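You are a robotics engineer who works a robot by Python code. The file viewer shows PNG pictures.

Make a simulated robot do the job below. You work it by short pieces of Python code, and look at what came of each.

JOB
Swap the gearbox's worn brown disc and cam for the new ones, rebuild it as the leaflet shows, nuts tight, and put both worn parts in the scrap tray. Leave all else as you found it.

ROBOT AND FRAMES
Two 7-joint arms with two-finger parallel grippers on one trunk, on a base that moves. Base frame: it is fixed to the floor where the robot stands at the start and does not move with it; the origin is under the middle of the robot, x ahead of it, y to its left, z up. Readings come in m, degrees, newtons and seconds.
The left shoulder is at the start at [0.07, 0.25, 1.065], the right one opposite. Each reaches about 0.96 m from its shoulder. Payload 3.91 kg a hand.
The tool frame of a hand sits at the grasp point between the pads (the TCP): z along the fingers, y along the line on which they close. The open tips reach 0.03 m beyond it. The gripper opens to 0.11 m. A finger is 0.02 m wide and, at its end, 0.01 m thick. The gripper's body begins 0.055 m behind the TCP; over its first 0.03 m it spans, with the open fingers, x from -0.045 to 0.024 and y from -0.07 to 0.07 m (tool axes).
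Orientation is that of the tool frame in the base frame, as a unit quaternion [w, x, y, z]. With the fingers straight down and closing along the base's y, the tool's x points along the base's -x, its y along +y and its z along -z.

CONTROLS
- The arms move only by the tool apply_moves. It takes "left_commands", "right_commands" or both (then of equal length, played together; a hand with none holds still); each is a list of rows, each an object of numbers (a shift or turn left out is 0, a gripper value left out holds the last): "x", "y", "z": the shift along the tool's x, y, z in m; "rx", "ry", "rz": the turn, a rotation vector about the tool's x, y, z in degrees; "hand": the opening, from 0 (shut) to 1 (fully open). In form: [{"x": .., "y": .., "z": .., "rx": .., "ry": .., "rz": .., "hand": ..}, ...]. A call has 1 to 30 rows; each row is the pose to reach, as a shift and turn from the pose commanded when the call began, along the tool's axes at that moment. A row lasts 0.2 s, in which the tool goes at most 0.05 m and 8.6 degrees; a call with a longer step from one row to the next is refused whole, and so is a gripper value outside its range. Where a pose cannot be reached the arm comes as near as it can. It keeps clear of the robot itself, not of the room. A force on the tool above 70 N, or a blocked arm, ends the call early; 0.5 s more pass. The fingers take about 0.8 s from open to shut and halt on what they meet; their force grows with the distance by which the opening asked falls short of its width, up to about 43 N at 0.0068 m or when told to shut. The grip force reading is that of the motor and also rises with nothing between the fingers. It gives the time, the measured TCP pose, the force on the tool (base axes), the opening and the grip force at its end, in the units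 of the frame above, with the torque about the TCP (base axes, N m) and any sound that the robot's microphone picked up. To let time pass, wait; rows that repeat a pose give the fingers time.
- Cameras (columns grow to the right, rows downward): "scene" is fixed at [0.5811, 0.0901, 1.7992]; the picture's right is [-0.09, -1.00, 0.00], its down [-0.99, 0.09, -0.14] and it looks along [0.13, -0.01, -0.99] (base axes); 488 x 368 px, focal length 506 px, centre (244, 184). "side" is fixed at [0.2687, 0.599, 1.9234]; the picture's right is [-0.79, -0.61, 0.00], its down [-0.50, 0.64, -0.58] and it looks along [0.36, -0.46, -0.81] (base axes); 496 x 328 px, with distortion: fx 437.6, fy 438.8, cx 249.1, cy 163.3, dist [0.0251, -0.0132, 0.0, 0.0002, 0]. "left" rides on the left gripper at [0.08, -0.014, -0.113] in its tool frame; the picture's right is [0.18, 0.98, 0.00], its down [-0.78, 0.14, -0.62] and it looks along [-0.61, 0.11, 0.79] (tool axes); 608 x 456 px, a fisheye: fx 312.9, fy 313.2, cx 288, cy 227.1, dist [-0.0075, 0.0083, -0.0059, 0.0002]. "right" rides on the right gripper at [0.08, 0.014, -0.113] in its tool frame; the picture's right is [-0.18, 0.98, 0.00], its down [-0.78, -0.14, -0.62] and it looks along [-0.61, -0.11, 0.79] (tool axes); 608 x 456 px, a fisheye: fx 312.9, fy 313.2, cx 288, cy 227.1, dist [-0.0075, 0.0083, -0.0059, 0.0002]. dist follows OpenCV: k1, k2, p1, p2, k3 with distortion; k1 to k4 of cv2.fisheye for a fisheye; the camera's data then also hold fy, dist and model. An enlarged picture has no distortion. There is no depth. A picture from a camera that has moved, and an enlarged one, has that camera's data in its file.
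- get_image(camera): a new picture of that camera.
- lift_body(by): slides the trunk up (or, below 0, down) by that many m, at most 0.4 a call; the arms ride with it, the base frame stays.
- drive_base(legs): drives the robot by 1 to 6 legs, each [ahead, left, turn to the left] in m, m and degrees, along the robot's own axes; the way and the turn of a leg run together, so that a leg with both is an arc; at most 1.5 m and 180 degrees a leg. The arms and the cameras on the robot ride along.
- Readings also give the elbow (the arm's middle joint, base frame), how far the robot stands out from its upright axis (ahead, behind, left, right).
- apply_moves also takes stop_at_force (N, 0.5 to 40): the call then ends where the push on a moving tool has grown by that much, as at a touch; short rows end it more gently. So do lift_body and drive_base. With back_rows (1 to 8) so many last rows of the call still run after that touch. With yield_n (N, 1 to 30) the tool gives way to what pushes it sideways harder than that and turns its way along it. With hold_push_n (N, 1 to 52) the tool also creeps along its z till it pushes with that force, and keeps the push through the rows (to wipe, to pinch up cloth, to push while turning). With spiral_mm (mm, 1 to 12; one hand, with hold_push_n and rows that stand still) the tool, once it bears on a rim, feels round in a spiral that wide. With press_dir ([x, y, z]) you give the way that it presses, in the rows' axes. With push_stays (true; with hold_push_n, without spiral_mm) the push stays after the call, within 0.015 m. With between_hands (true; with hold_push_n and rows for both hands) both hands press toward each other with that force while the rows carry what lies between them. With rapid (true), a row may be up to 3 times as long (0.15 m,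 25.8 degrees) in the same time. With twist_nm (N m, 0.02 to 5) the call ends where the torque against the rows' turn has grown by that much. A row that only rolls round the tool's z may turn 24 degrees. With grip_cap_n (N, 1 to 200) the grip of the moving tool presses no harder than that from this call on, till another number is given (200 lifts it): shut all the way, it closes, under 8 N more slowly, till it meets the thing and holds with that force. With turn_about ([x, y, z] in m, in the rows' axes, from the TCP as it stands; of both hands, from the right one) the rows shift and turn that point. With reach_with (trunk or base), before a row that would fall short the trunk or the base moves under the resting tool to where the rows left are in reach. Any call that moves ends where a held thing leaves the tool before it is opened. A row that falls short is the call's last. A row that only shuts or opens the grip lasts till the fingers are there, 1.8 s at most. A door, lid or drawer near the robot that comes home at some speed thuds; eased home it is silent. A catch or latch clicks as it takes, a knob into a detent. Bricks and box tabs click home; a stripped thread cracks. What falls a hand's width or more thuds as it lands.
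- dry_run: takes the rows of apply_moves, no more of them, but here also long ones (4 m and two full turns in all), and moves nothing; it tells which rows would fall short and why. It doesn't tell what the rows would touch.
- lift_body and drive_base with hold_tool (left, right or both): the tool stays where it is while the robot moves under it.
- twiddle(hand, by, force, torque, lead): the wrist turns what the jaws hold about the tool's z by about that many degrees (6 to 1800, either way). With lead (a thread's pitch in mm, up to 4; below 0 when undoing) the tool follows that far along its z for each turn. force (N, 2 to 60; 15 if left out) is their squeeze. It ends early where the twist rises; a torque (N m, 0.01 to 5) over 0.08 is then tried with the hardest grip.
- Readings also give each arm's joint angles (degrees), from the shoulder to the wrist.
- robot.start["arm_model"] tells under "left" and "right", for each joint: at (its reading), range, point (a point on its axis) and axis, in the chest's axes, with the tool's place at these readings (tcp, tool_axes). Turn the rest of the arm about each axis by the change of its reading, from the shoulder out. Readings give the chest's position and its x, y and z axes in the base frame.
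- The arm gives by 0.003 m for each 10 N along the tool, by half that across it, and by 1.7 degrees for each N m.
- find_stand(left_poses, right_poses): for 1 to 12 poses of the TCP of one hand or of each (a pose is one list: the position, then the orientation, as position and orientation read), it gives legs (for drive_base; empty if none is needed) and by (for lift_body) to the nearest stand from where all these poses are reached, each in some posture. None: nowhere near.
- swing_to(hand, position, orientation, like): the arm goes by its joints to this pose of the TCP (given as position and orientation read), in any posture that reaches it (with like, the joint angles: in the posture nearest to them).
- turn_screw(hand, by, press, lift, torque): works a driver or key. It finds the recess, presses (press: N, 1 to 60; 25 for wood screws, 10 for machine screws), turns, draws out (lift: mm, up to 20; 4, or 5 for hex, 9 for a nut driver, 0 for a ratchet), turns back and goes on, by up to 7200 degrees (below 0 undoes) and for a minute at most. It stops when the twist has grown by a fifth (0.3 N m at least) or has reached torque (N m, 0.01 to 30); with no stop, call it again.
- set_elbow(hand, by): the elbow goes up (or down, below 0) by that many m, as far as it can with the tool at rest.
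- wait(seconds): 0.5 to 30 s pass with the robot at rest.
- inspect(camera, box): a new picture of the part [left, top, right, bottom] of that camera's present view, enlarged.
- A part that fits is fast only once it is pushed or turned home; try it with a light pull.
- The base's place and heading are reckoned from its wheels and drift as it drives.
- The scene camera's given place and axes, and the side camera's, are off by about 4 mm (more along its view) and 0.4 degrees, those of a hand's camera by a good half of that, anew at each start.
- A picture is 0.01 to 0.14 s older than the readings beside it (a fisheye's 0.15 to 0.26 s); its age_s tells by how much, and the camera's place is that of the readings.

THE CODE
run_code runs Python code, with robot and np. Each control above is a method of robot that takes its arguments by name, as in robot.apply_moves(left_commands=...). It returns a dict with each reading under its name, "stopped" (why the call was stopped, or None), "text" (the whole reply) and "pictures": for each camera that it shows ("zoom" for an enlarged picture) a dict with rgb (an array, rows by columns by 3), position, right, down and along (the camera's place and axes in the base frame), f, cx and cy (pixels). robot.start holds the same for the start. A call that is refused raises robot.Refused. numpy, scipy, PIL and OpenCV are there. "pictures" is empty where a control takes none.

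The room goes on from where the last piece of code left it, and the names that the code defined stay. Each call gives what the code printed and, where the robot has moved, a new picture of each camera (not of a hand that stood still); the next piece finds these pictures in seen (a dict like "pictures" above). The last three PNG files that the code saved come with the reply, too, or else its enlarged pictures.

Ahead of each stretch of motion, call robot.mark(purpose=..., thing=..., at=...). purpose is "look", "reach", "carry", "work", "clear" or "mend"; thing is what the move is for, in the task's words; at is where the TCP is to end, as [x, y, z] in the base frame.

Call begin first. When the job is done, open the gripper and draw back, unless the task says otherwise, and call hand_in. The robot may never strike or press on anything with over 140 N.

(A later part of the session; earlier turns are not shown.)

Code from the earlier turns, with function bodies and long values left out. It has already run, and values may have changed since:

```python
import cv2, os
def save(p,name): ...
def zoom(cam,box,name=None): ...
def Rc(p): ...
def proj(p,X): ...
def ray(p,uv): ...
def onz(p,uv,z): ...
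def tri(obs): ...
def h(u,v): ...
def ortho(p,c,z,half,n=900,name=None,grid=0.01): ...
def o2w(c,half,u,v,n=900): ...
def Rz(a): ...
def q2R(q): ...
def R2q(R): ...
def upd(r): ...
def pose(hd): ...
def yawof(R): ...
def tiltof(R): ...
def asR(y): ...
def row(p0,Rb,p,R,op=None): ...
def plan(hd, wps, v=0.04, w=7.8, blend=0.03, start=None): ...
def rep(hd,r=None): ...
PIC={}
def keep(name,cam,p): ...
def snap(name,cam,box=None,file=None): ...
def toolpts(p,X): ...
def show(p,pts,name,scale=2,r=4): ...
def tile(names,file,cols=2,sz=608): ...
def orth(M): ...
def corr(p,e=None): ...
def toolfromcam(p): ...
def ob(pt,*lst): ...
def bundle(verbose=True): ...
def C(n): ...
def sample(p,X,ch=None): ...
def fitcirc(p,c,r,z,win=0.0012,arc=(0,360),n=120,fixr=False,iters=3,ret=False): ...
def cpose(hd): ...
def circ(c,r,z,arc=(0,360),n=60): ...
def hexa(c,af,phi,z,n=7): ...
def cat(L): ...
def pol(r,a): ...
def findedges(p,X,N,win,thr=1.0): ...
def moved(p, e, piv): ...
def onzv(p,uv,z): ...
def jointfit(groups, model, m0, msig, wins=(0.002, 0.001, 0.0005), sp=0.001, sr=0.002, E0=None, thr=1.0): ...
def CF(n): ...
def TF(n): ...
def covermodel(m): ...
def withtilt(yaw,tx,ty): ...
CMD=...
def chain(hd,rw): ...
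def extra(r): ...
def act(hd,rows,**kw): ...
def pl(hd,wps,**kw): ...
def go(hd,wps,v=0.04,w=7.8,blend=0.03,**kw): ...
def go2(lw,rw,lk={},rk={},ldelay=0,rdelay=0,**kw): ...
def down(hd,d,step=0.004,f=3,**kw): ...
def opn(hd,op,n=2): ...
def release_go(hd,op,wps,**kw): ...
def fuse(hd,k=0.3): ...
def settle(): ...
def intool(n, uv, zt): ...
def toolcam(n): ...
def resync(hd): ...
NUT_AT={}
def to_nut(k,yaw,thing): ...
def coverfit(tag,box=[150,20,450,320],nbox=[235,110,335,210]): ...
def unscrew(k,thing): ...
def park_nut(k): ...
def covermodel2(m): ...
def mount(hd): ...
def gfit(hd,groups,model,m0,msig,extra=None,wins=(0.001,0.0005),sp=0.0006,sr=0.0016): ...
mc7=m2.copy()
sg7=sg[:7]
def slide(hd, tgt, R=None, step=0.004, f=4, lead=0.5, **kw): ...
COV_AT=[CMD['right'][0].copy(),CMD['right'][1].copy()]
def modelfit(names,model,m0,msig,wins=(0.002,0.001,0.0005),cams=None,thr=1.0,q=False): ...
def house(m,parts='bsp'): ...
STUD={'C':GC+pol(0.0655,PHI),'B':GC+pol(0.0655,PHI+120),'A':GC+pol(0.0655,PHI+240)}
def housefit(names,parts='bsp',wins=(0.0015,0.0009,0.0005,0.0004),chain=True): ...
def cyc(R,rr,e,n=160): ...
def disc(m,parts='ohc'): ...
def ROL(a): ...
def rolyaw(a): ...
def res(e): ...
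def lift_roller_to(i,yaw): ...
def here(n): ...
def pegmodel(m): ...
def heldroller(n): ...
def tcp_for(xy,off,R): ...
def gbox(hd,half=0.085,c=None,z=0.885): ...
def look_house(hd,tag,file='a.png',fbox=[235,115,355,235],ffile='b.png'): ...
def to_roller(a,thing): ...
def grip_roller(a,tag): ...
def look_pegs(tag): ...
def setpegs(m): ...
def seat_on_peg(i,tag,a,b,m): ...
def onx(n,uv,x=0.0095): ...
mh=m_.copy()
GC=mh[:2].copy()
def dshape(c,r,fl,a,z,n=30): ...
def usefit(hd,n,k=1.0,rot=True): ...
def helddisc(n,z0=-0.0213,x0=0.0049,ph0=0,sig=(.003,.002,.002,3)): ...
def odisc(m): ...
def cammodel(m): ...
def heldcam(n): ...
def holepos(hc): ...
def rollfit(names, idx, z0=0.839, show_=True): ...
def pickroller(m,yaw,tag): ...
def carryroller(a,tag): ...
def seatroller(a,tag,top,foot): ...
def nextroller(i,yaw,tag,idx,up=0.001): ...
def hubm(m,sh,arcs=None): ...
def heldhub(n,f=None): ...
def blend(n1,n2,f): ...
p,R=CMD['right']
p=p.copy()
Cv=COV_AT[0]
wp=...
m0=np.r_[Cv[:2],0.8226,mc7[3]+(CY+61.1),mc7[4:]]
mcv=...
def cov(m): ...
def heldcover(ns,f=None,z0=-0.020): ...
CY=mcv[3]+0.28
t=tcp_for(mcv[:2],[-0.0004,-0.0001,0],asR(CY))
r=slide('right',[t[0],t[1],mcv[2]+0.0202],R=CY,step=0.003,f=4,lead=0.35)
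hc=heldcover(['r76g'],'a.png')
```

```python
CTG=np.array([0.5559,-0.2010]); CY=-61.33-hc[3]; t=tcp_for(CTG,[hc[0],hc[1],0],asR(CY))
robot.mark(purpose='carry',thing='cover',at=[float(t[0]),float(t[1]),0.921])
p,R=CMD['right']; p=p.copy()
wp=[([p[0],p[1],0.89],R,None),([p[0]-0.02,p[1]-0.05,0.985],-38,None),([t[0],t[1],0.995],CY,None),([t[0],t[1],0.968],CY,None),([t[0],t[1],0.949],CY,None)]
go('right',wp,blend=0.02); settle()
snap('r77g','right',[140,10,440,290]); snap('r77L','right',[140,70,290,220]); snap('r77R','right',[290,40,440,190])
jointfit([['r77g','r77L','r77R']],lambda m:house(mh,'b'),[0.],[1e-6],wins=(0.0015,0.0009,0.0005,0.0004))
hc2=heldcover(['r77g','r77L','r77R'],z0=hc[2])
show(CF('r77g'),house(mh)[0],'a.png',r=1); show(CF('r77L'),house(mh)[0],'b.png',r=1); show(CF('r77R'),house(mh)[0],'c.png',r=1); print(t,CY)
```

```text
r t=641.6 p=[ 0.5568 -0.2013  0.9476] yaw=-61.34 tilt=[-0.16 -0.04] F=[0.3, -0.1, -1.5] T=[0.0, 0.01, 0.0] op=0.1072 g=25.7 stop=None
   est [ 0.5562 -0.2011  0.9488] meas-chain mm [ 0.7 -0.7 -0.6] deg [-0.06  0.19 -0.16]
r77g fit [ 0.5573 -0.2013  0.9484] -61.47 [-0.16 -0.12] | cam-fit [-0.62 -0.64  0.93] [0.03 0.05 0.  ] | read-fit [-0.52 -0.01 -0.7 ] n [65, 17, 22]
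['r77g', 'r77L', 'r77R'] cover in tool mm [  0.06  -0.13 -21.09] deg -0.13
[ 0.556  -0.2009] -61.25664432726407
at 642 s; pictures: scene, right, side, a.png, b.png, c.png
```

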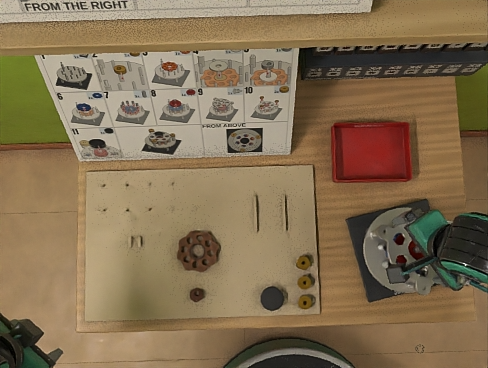

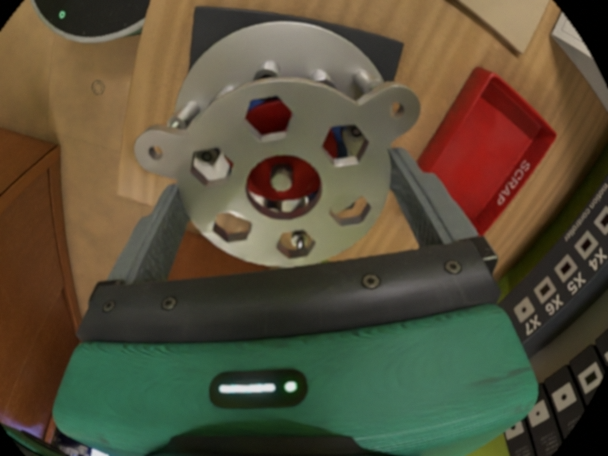

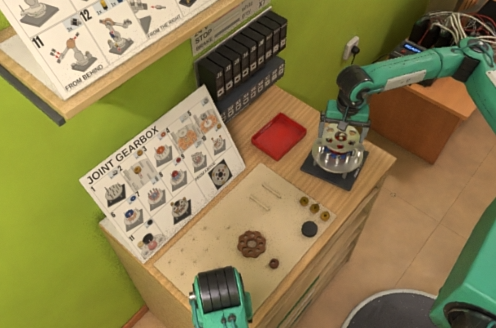

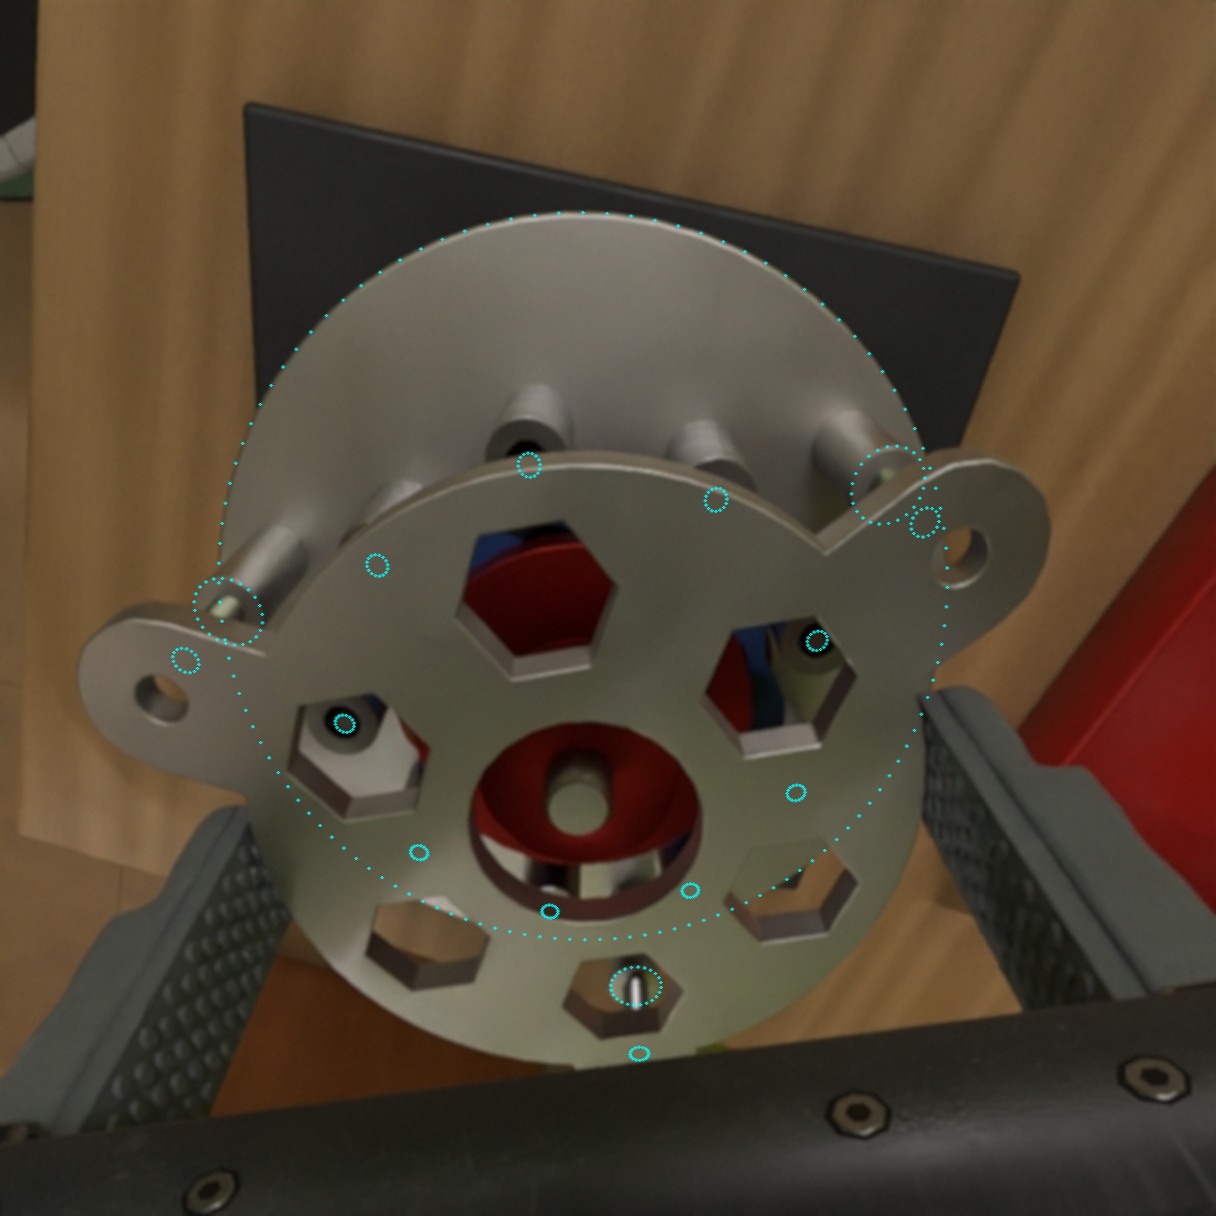

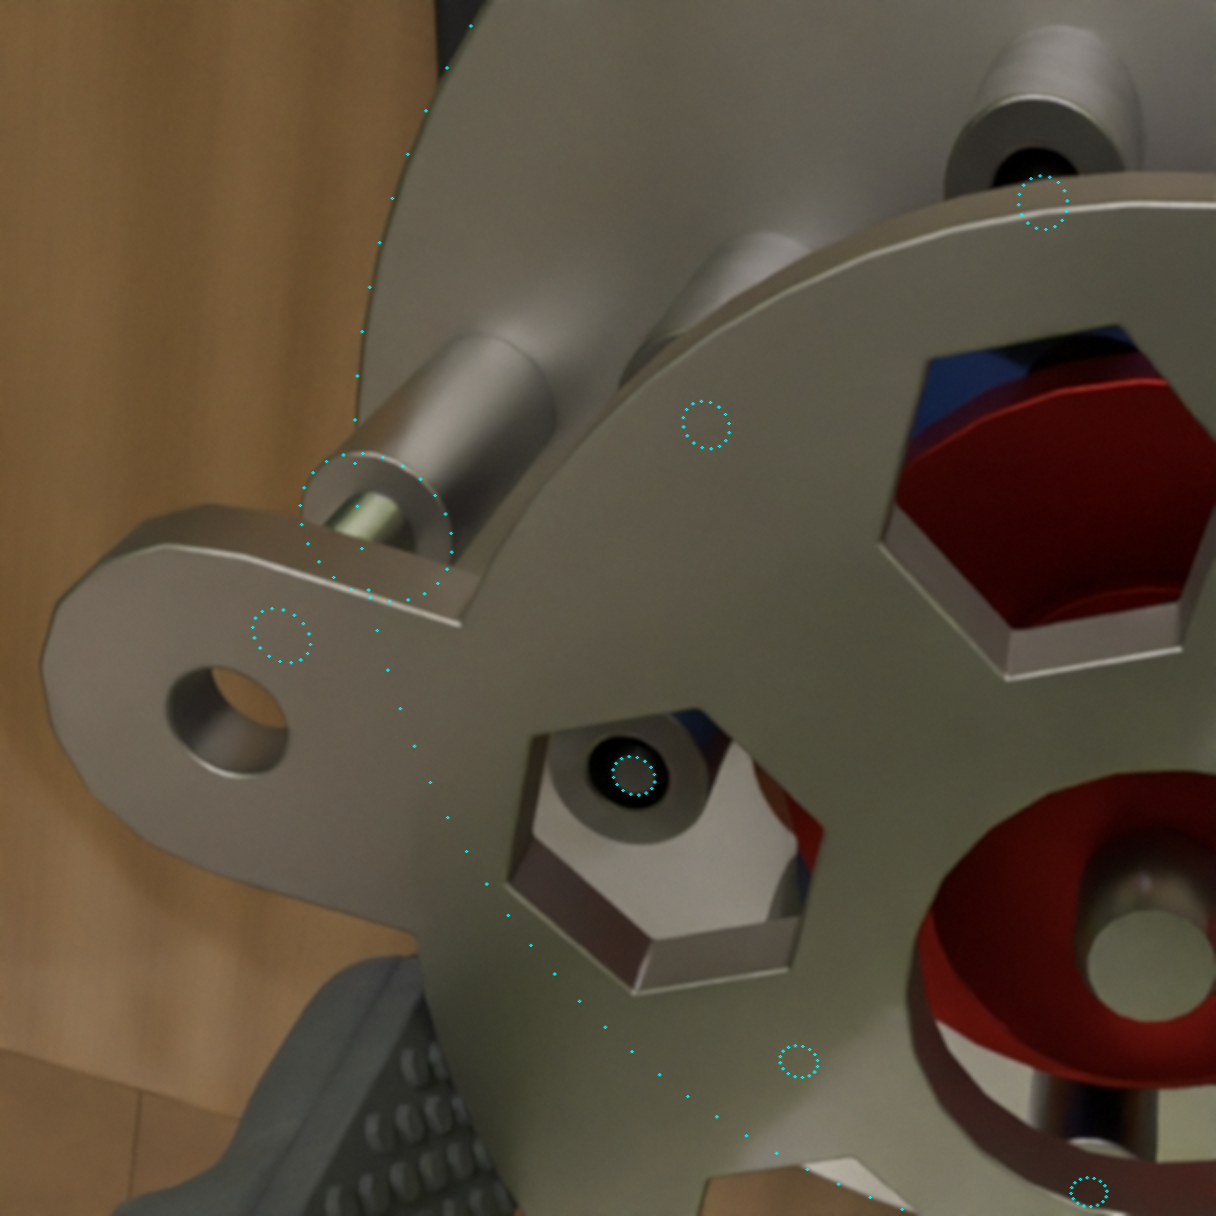

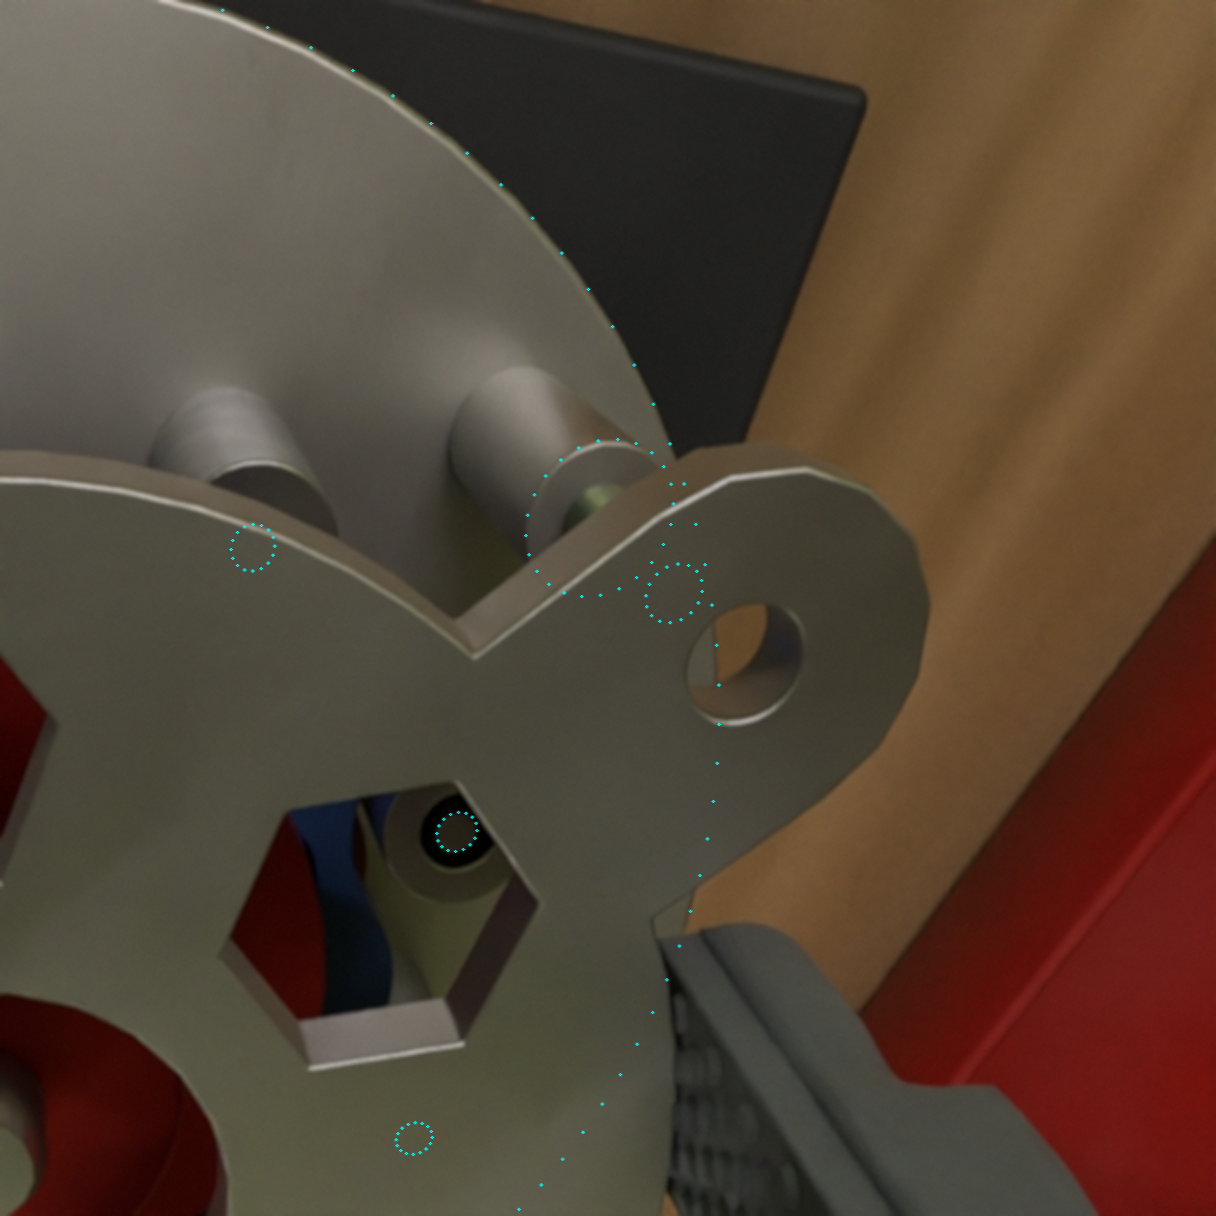

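```python
E0=[PIC['r77g']['E']]
jointfit([['r77g','r77L','r77R']],lambda m:house(mh,'bsp'),[0.],[1e-6],wins=(0.0006,0.0004,0.0003),E0=E0)
p,R=TF('r77g'); zt=p[2]+hc2[2]
for n,a in (('r77L',178.72),('r77R',58.72)):
    c0=p[:2]+pol(0.0653,a)
    m=modelfit([n],lambda m:circ(m[:2],m[2],zt,n=40),np.r_[c0,0.0035],[.002,.002,.0005],wins=(0.0012,0.0006,0.0003),thr=0.4,q=True)
    print(n,'hole',m,'hole-stud mm',np.round((m[:2]-GC-pol(0.0653,a))*1e3,2))
m=modelfit(['r77g','r77L'],lambda m:circ(m[:2],0.0048,m[2],n=40),[GC[0],GC[1],0.9228],[.002,.002,.0002],wins=(0.0012,0.0006,0.0003),thr=0.4); print('hub stub - GC',(m[:2]-GC)*1e3)
m=modelfit(['r77g','r77L'],lambda m:circ(m[:2],m[2],zt,n=60),[p[0],p[1],0.0185],[.002,.002,.001],wins=(0.0012,0.0006,0.0003),thr=0.4); print('bore - GC',(m[:2]-GC)*1e3)
```

```text
r77g fit [ 0.5575 -0.2012  0.9484] -61.36 [-0.26 -0.16] | cam-fit [-0.8  -0.72  0.94] [ 0.07 -0.05 -0.11] | read-fit [-0.7  -0.09 -0.69] n [184, 76, 59]
r77L hole [ 0.4918 -0.1999  0.0038] hole-stud mm [ 1.06 -0.46]
r77R hole [ 0.5915 -0.1455  0.0037] hole-stud mm [ 1.61 -0.39]
  fit [ 0.5558 -0.2009  0.9227] n 73 inl 73
hub stub - GC [-0.1602 -0.0154]
  fit [ 0.5573 -0.2014  0.0187] n 88 inl 85
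bore - GC [ 1.311  -0.5091]
at 642 s; pictures: none, as the robot has not moved
```

```python
usefit('right','r77g'); p,R=CMD['right']
slide('right',[p[0]-0.00145,p[1]+0.0004,0.9192],R=-61.2,step=0.002,f=5,lead=0.14); settle(); rep('right')
snap('r78g','right',[140,10,440,290]); snap('r78L','right',[130,70,280,220],'b.png'); snap('r78R','right',[290,40,440,190],'c.png')
jointfit([['r78g','r78L','r78R']],lambda m:house(mh,'bs'),[0.],[1e-6],wins=(0.0015,0.0009,0.0005,0.0004))
hc3=heldcover(['r78g','r78L','r78R'],z0=hc[2]); show(CF('r78g'),house(mh,'bs')[0],'a.png',r=1); print('cover top',TF('r78g')[0][2]+hc3[2])
```

```text
r t=646.0 p=[ 0.5556 -0.2017  0.9204] yaw=-61.44 tilt=[0. 0.] F=[-0.2, 0.5, -1.2] T=[-0.03, -0.03, 0.01] op=0.1072 g=25.4 stop=stopped in row 15 (right hand): the force on the tool changed by as much as was asked; the commanded pose now lies on the row's line, as far along as the tool got
  > stopped in row 15 (right hand): the force on the tool changed by as much as was asked; the commanded pose now lies on the row's line, as far along as the tool got
   est [ 0.5556 -0.2012  0.9204] meas-chain mm [-0.4 -0.4  1.2] deg [ 0.01 -0.01 -0.25]
r t=646.5 p=[ 0.5556 -0.2017  0.9204] yaw=-61.44 tilt=[0. 0.] F=[-0.1, -0.8, -0.6] T=[0.01, 0.0, 0.04] op=0.1072 g=25.3 stop=None
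r78g fit [ 0.5553 -0.2012  0.9206] -61.29 [ 0.07 -0.02] | cam-fit [ 0.38  0.4  -0.27] [ 0.04  0.06 -0.18] | read-fit [ 0.31 -0.51 -0.24] n [126, 48, 50]
['r78g', 'r78L', 'r78R'] cover in tool mm [  0.02  -0.12 -20.98] deg -0.12
cover top 0.8996666740336061
at 647 s; pictures: scene, right, side, b.png, c.png, a.png
```

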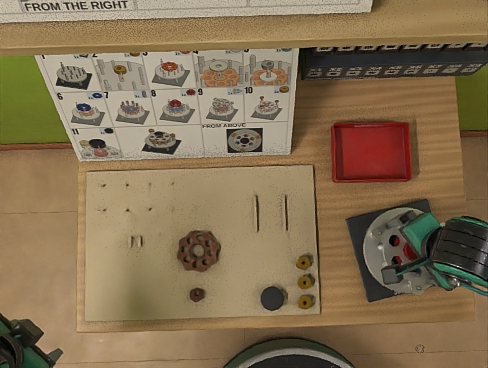

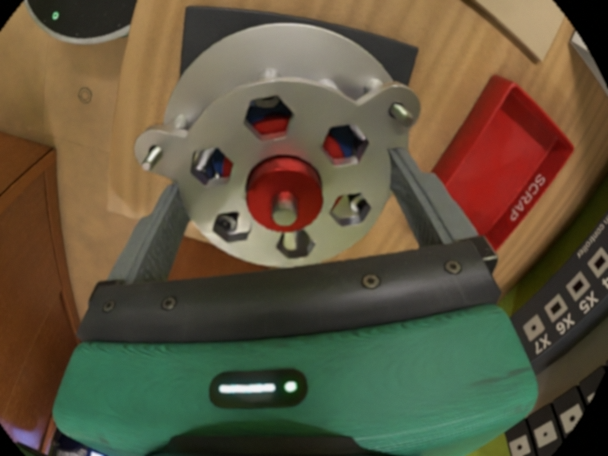

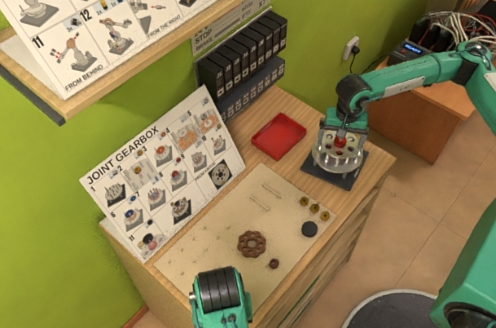

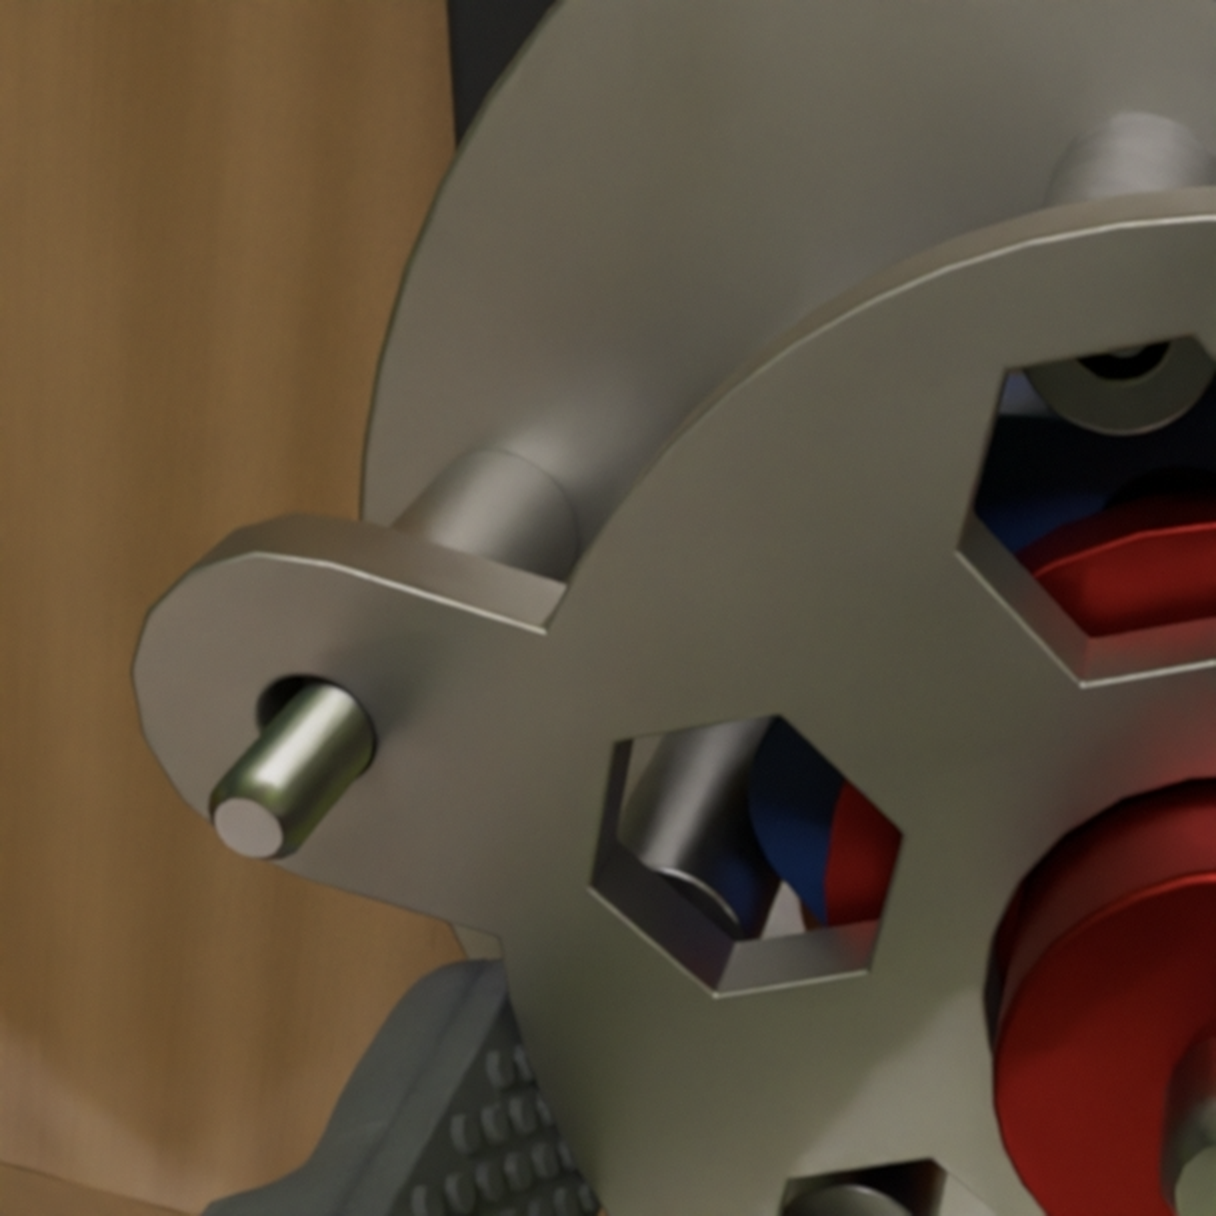

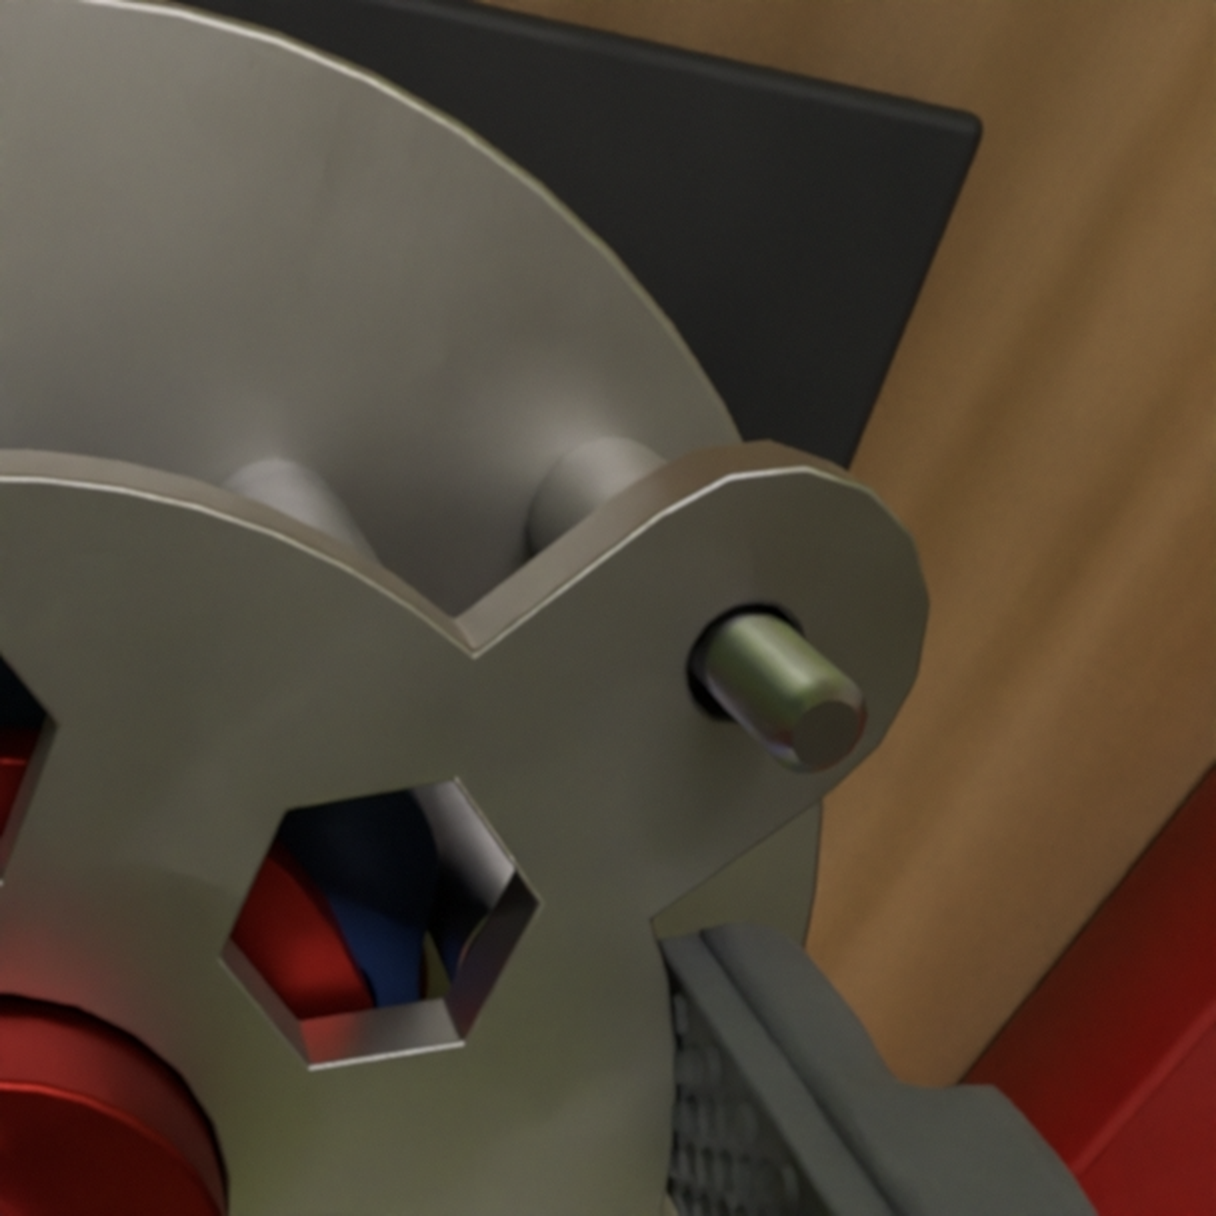

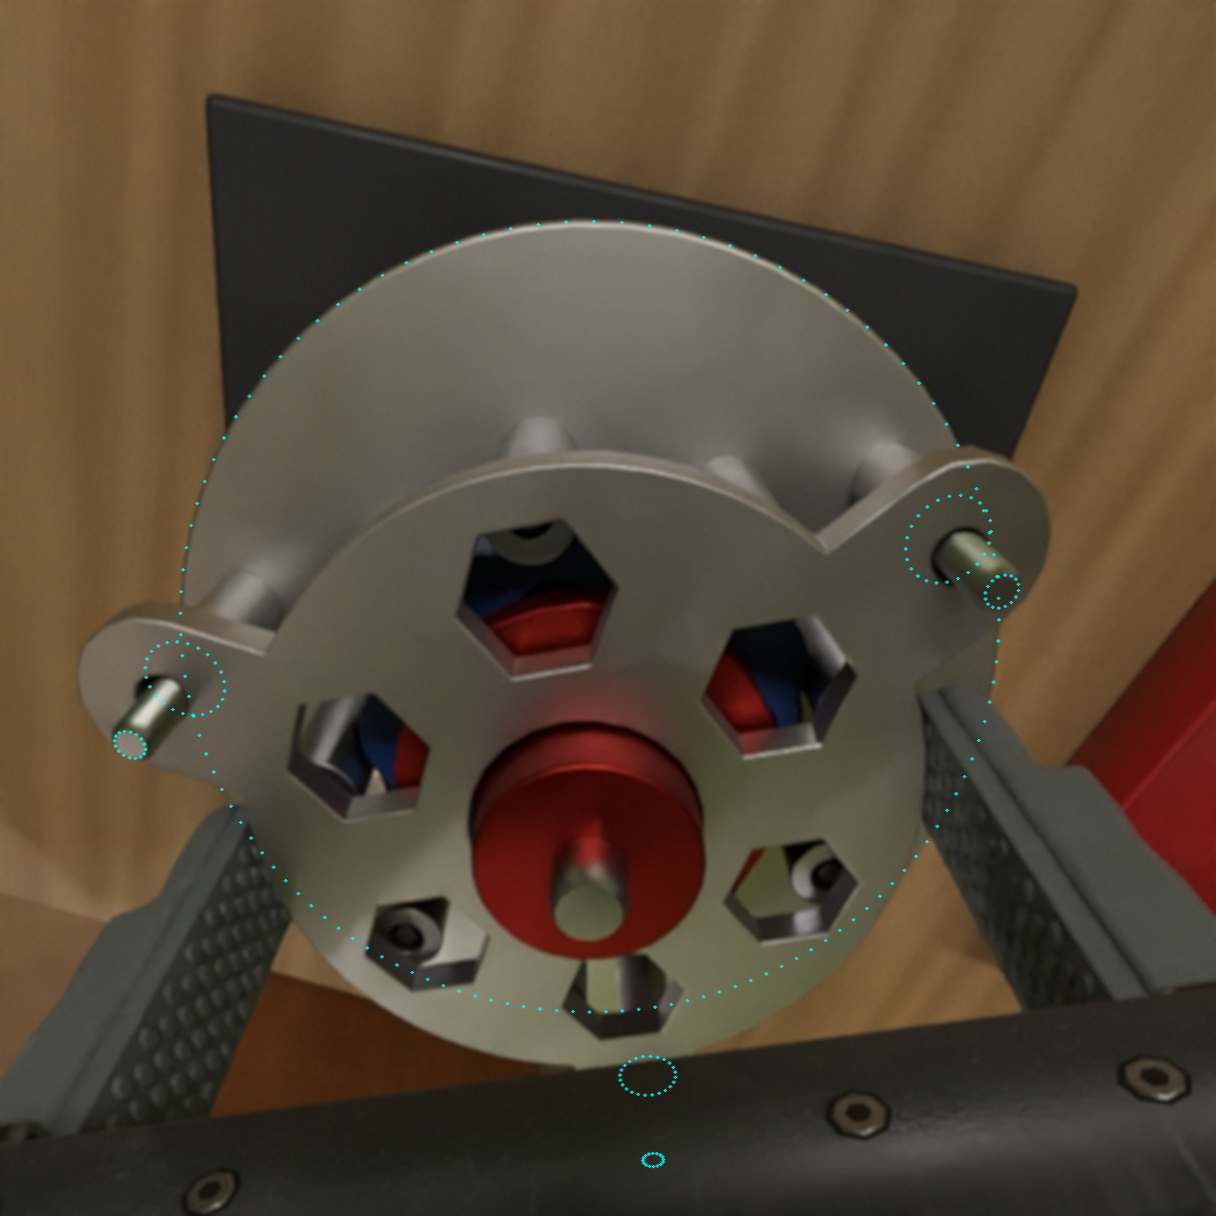

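```python
usefit('right','r78g'); p,R=CMD['right']
robot.mark(purpose='clear',thing='cover',at=[float(p[0]),float(p[1]),0.98])
act('right',[dict(hand=1.0)])
p,R=CMD['right']; p=p.copy(); print(NUT_AT, STUD)
nb=np.array(NUT_AT['B'][0] if isinstance(NUT_AT['B'],(list,tuple)) and np.ndim(NUT_AT['B'][0]) else NUT_AT['B'])
robot.mark(purpose='reach',thing='nut',at=[float(nb[0]),float(nb[1]),0.842])
wp=[([p[0],p[1],0.95],R,0.11),([p[0],p[1],0.985],R,0.11),([nb[0],nb[1]-0.03,0.965],-10,0.04),([nb[0],nb[1],0.92],0,0.036),([nb[0],nb[1],0.866],0,0.036)]
go('right',wp,blend=0.02); settle()
snap('r79n','right',[215,70,365,220],'a.png'); snap('r79g','right',[150,20,430,290],'b.png'); here('r79n'); here('r79g')
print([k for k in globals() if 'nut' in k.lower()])
```

```text
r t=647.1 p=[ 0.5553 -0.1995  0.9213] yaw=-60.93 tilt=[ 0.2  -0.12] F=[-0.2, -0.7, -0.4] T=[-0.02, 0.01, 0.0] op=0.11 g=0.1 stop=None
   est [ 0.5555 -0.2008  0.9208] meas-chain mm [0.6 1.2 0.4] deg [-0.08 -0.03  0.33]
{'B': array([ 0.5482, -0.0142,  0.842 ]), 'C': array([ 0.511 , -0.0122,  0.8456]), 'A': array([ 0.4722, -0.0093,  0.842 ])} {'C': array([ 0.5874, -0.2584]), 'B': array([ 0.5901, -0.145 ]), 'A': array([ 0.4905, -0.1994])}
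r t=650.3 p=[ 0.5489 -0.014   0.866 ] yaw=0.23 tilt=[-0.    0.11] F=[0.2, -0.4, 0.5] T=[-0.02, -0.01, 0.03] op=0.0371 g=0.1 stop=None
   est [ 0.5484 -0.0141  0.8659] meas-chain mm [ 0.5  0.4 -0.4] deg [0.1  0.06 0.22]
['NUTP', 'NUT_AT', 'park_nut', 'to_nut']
at 651 s; pictures: scene, right, side, a.png, b.png
```

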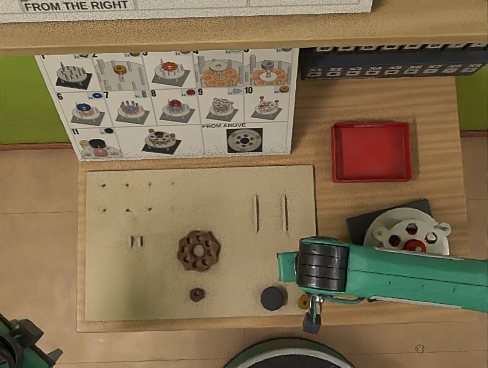

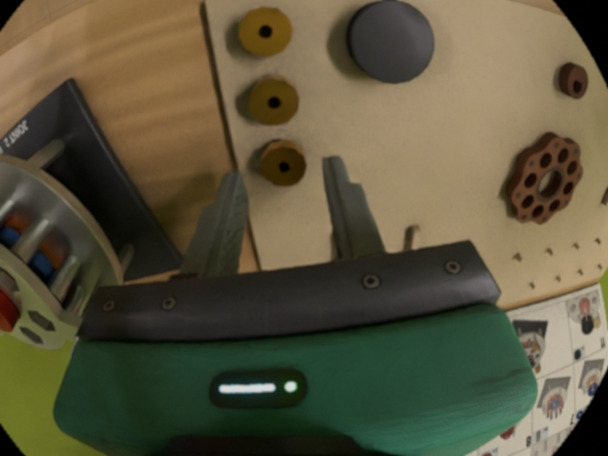

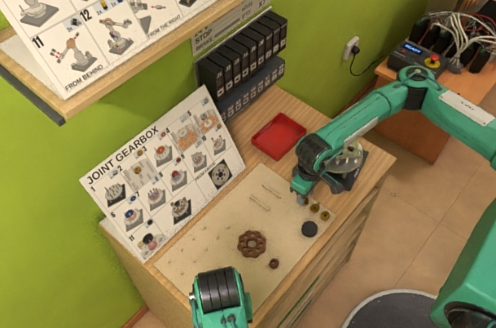

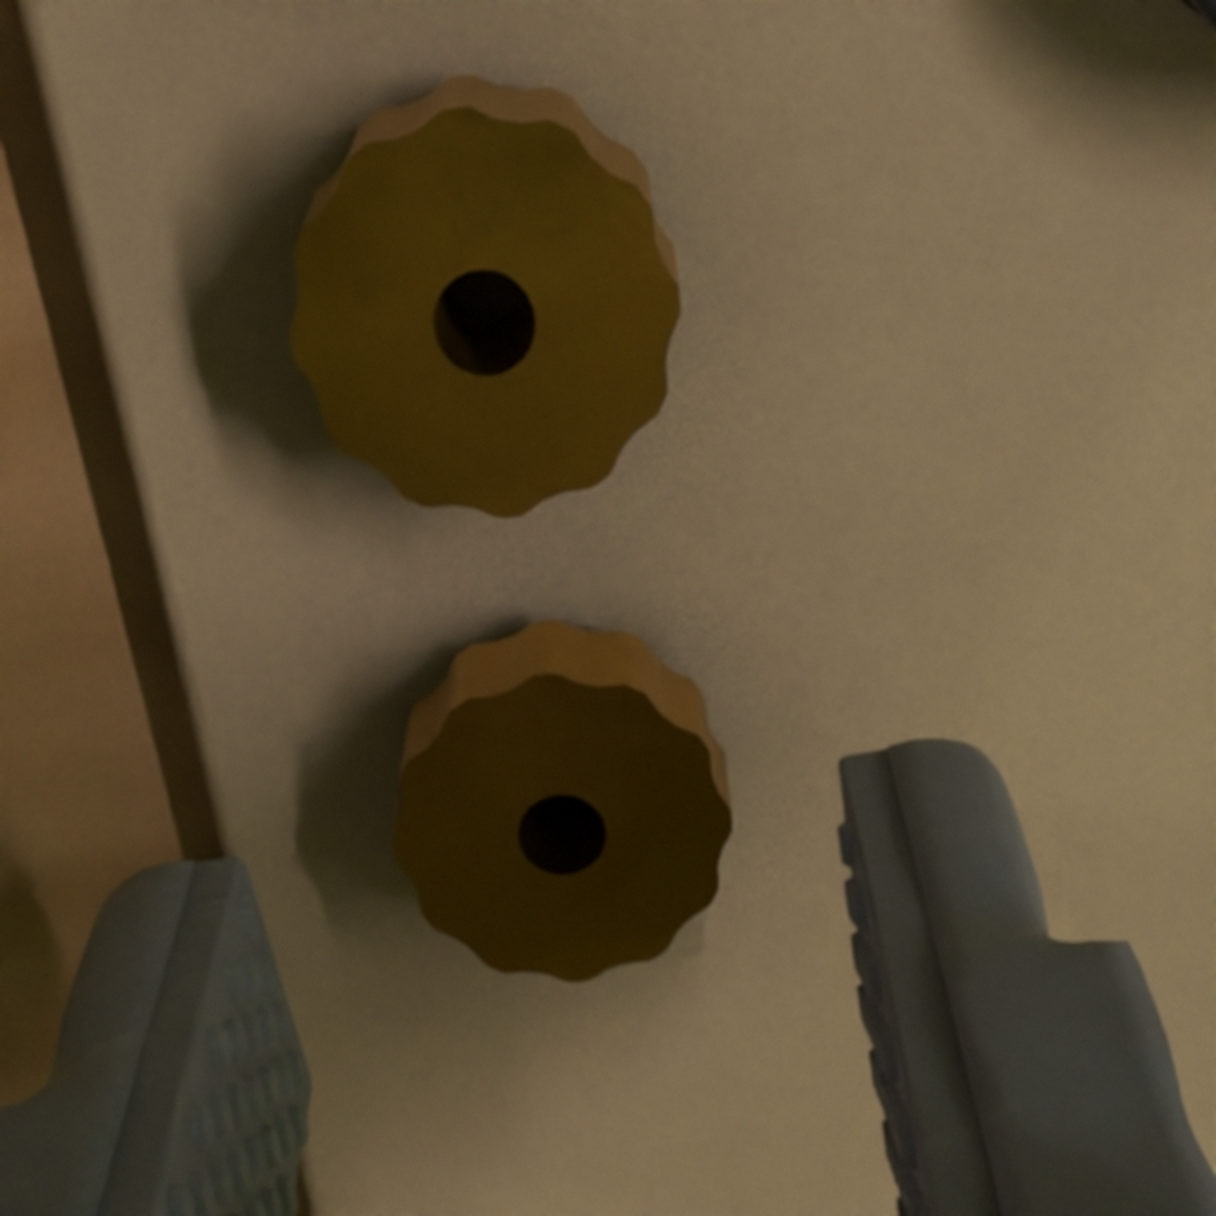

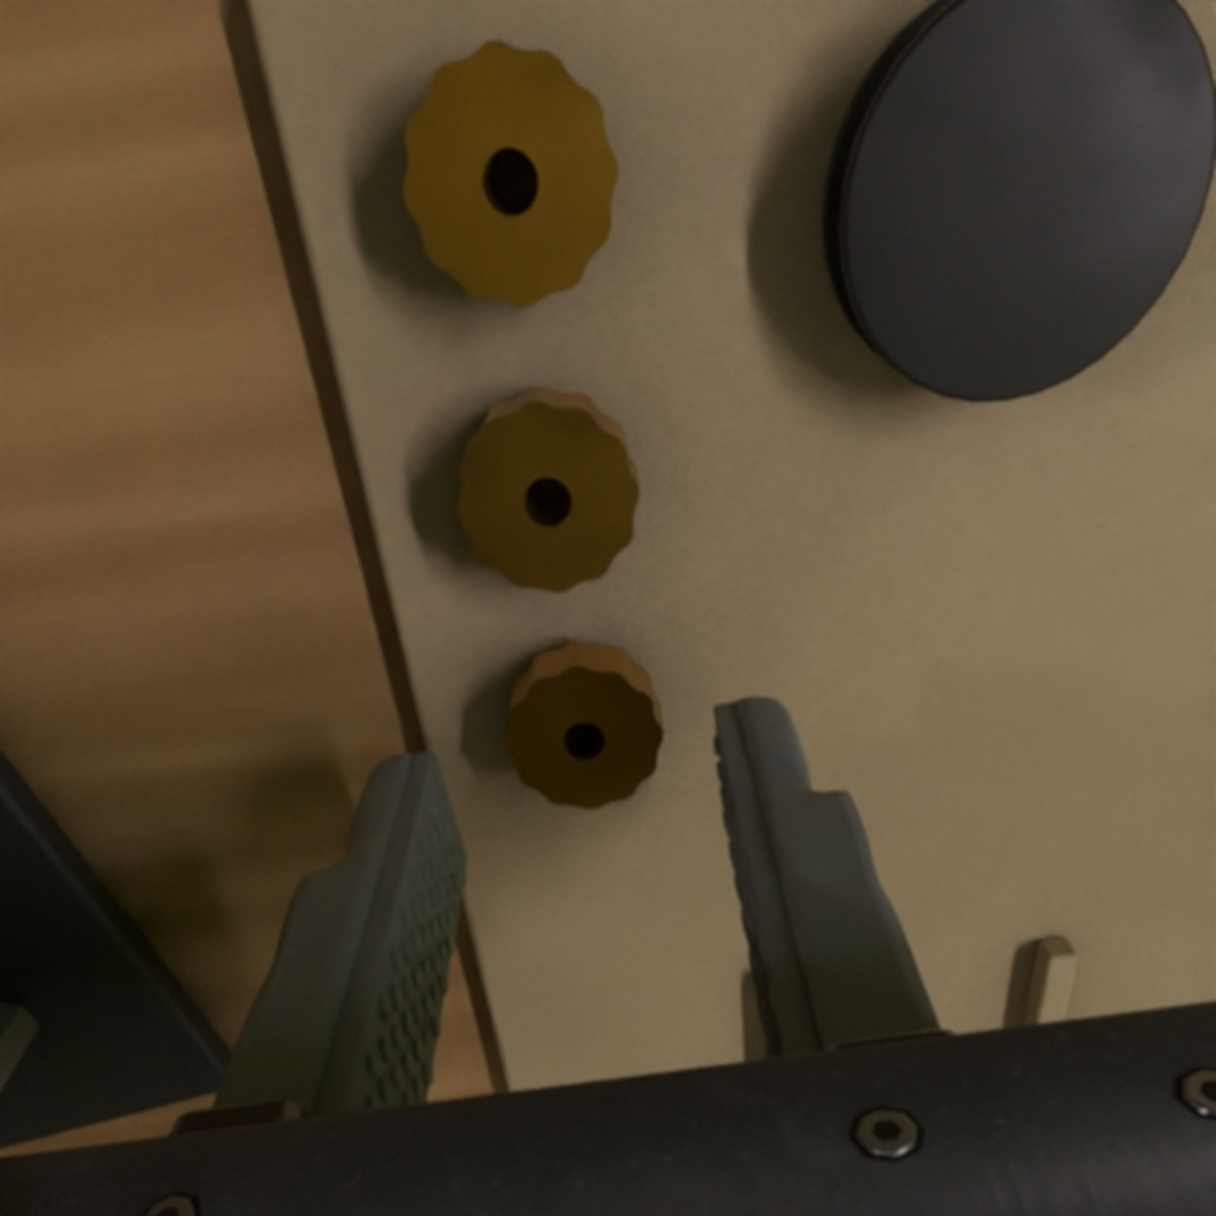

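```python
def nutm(c,z,phi,r0,a,rb,n=72):
    th=np.linspace(0,2*np.pi,n,endpoint=False); ph=np.radians(phi)
    r=r0+a*np.cos(12*th); dr=-12*a*np.sin(12*th); A=th+ph
    X=np.c_[c[0]+r*np.cos(A),c[1]+r*np.sin(A),np.full(n,z)]
    Nn=np.c_[r*np.cos(A)+dr*np.sin(A),r*np.sin(A)-dr*np.cos(A),np.zeros(n)]; Nn/=np.linalg.norm(Nn,axis=1)[:,None]
    return cat([(X,Nn),circ(np.array(c),rb,z,n=36)])
def borecentre(c,xy,z,rad=0.006,thr=None):
    g=np.asarray(c['rgb']).astype(float)[:,:,:2].mean(2); u,v=proj(c,[[xy[0],xy[1],z]])[0]
    sc=np.linalg.norm(proj(c,[[xy[0],xy[1]+rad,z]])[0]-[u,v]); yy,xx=np.mgrid[:g.shape[0],:g.shape[1]]
    roi=(xx-u)**2+(yy-v)**2<sc**2; gs=cv2.GaussianBlur(g,(0,0),1.2); lo,hi=np.percentile(gs[roi],[3,80]); msk=roi&(gs<(lo+hi)/2)
    return onzv(c,np.array([[xx[msk].mean(),yy[msk].mean()]]),np.array([z]))[0,:2]
cg=CF('r79g'); cs=[borecentre(cg,NUT_AT[k][:2],0.8215) for k in 'BCA']; print(cs)
def nuts3(m): return cat([nutm(m[3*k:3*k+2],m[9],m[3*k+2],*m[10:13]) for k in range(3)])
m0=np.r_[np.ravel([np.r_[c,0.] for c in cs]),0.8215,0.0126,0.00035,0.0033]
mn=modelfit(['r79g','r79n'],nuts3,m0,[.002,.002,6]*3+[.0005,.001,.0002,.0005],wins=(0.001,0.0006,0.0004,0.0003),thr=0.3)
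show(CF('r79n'),nuts3(mn)[0],'a.png',r=1); print(np.round(mn[10:]*1e3,2),CMD['right'][0])
```

```text
[array([ 0.5483, -0.0141]), array([ 0.5109, -0.0125]), array([ 0.4743, -0.0095])]
  fit [ 0.5483 -0.0142 -4.4029  0.511  -0.0125 -3.2146  0.4746 -0.0096 -3.8888  0.8217  0.0125  0.0004  0.0033] n 540 inl 532
[12.49  0.36  3.26] [ 0.5484 -0.0141  0.8659]
at 651 s; pictures: a.png
```

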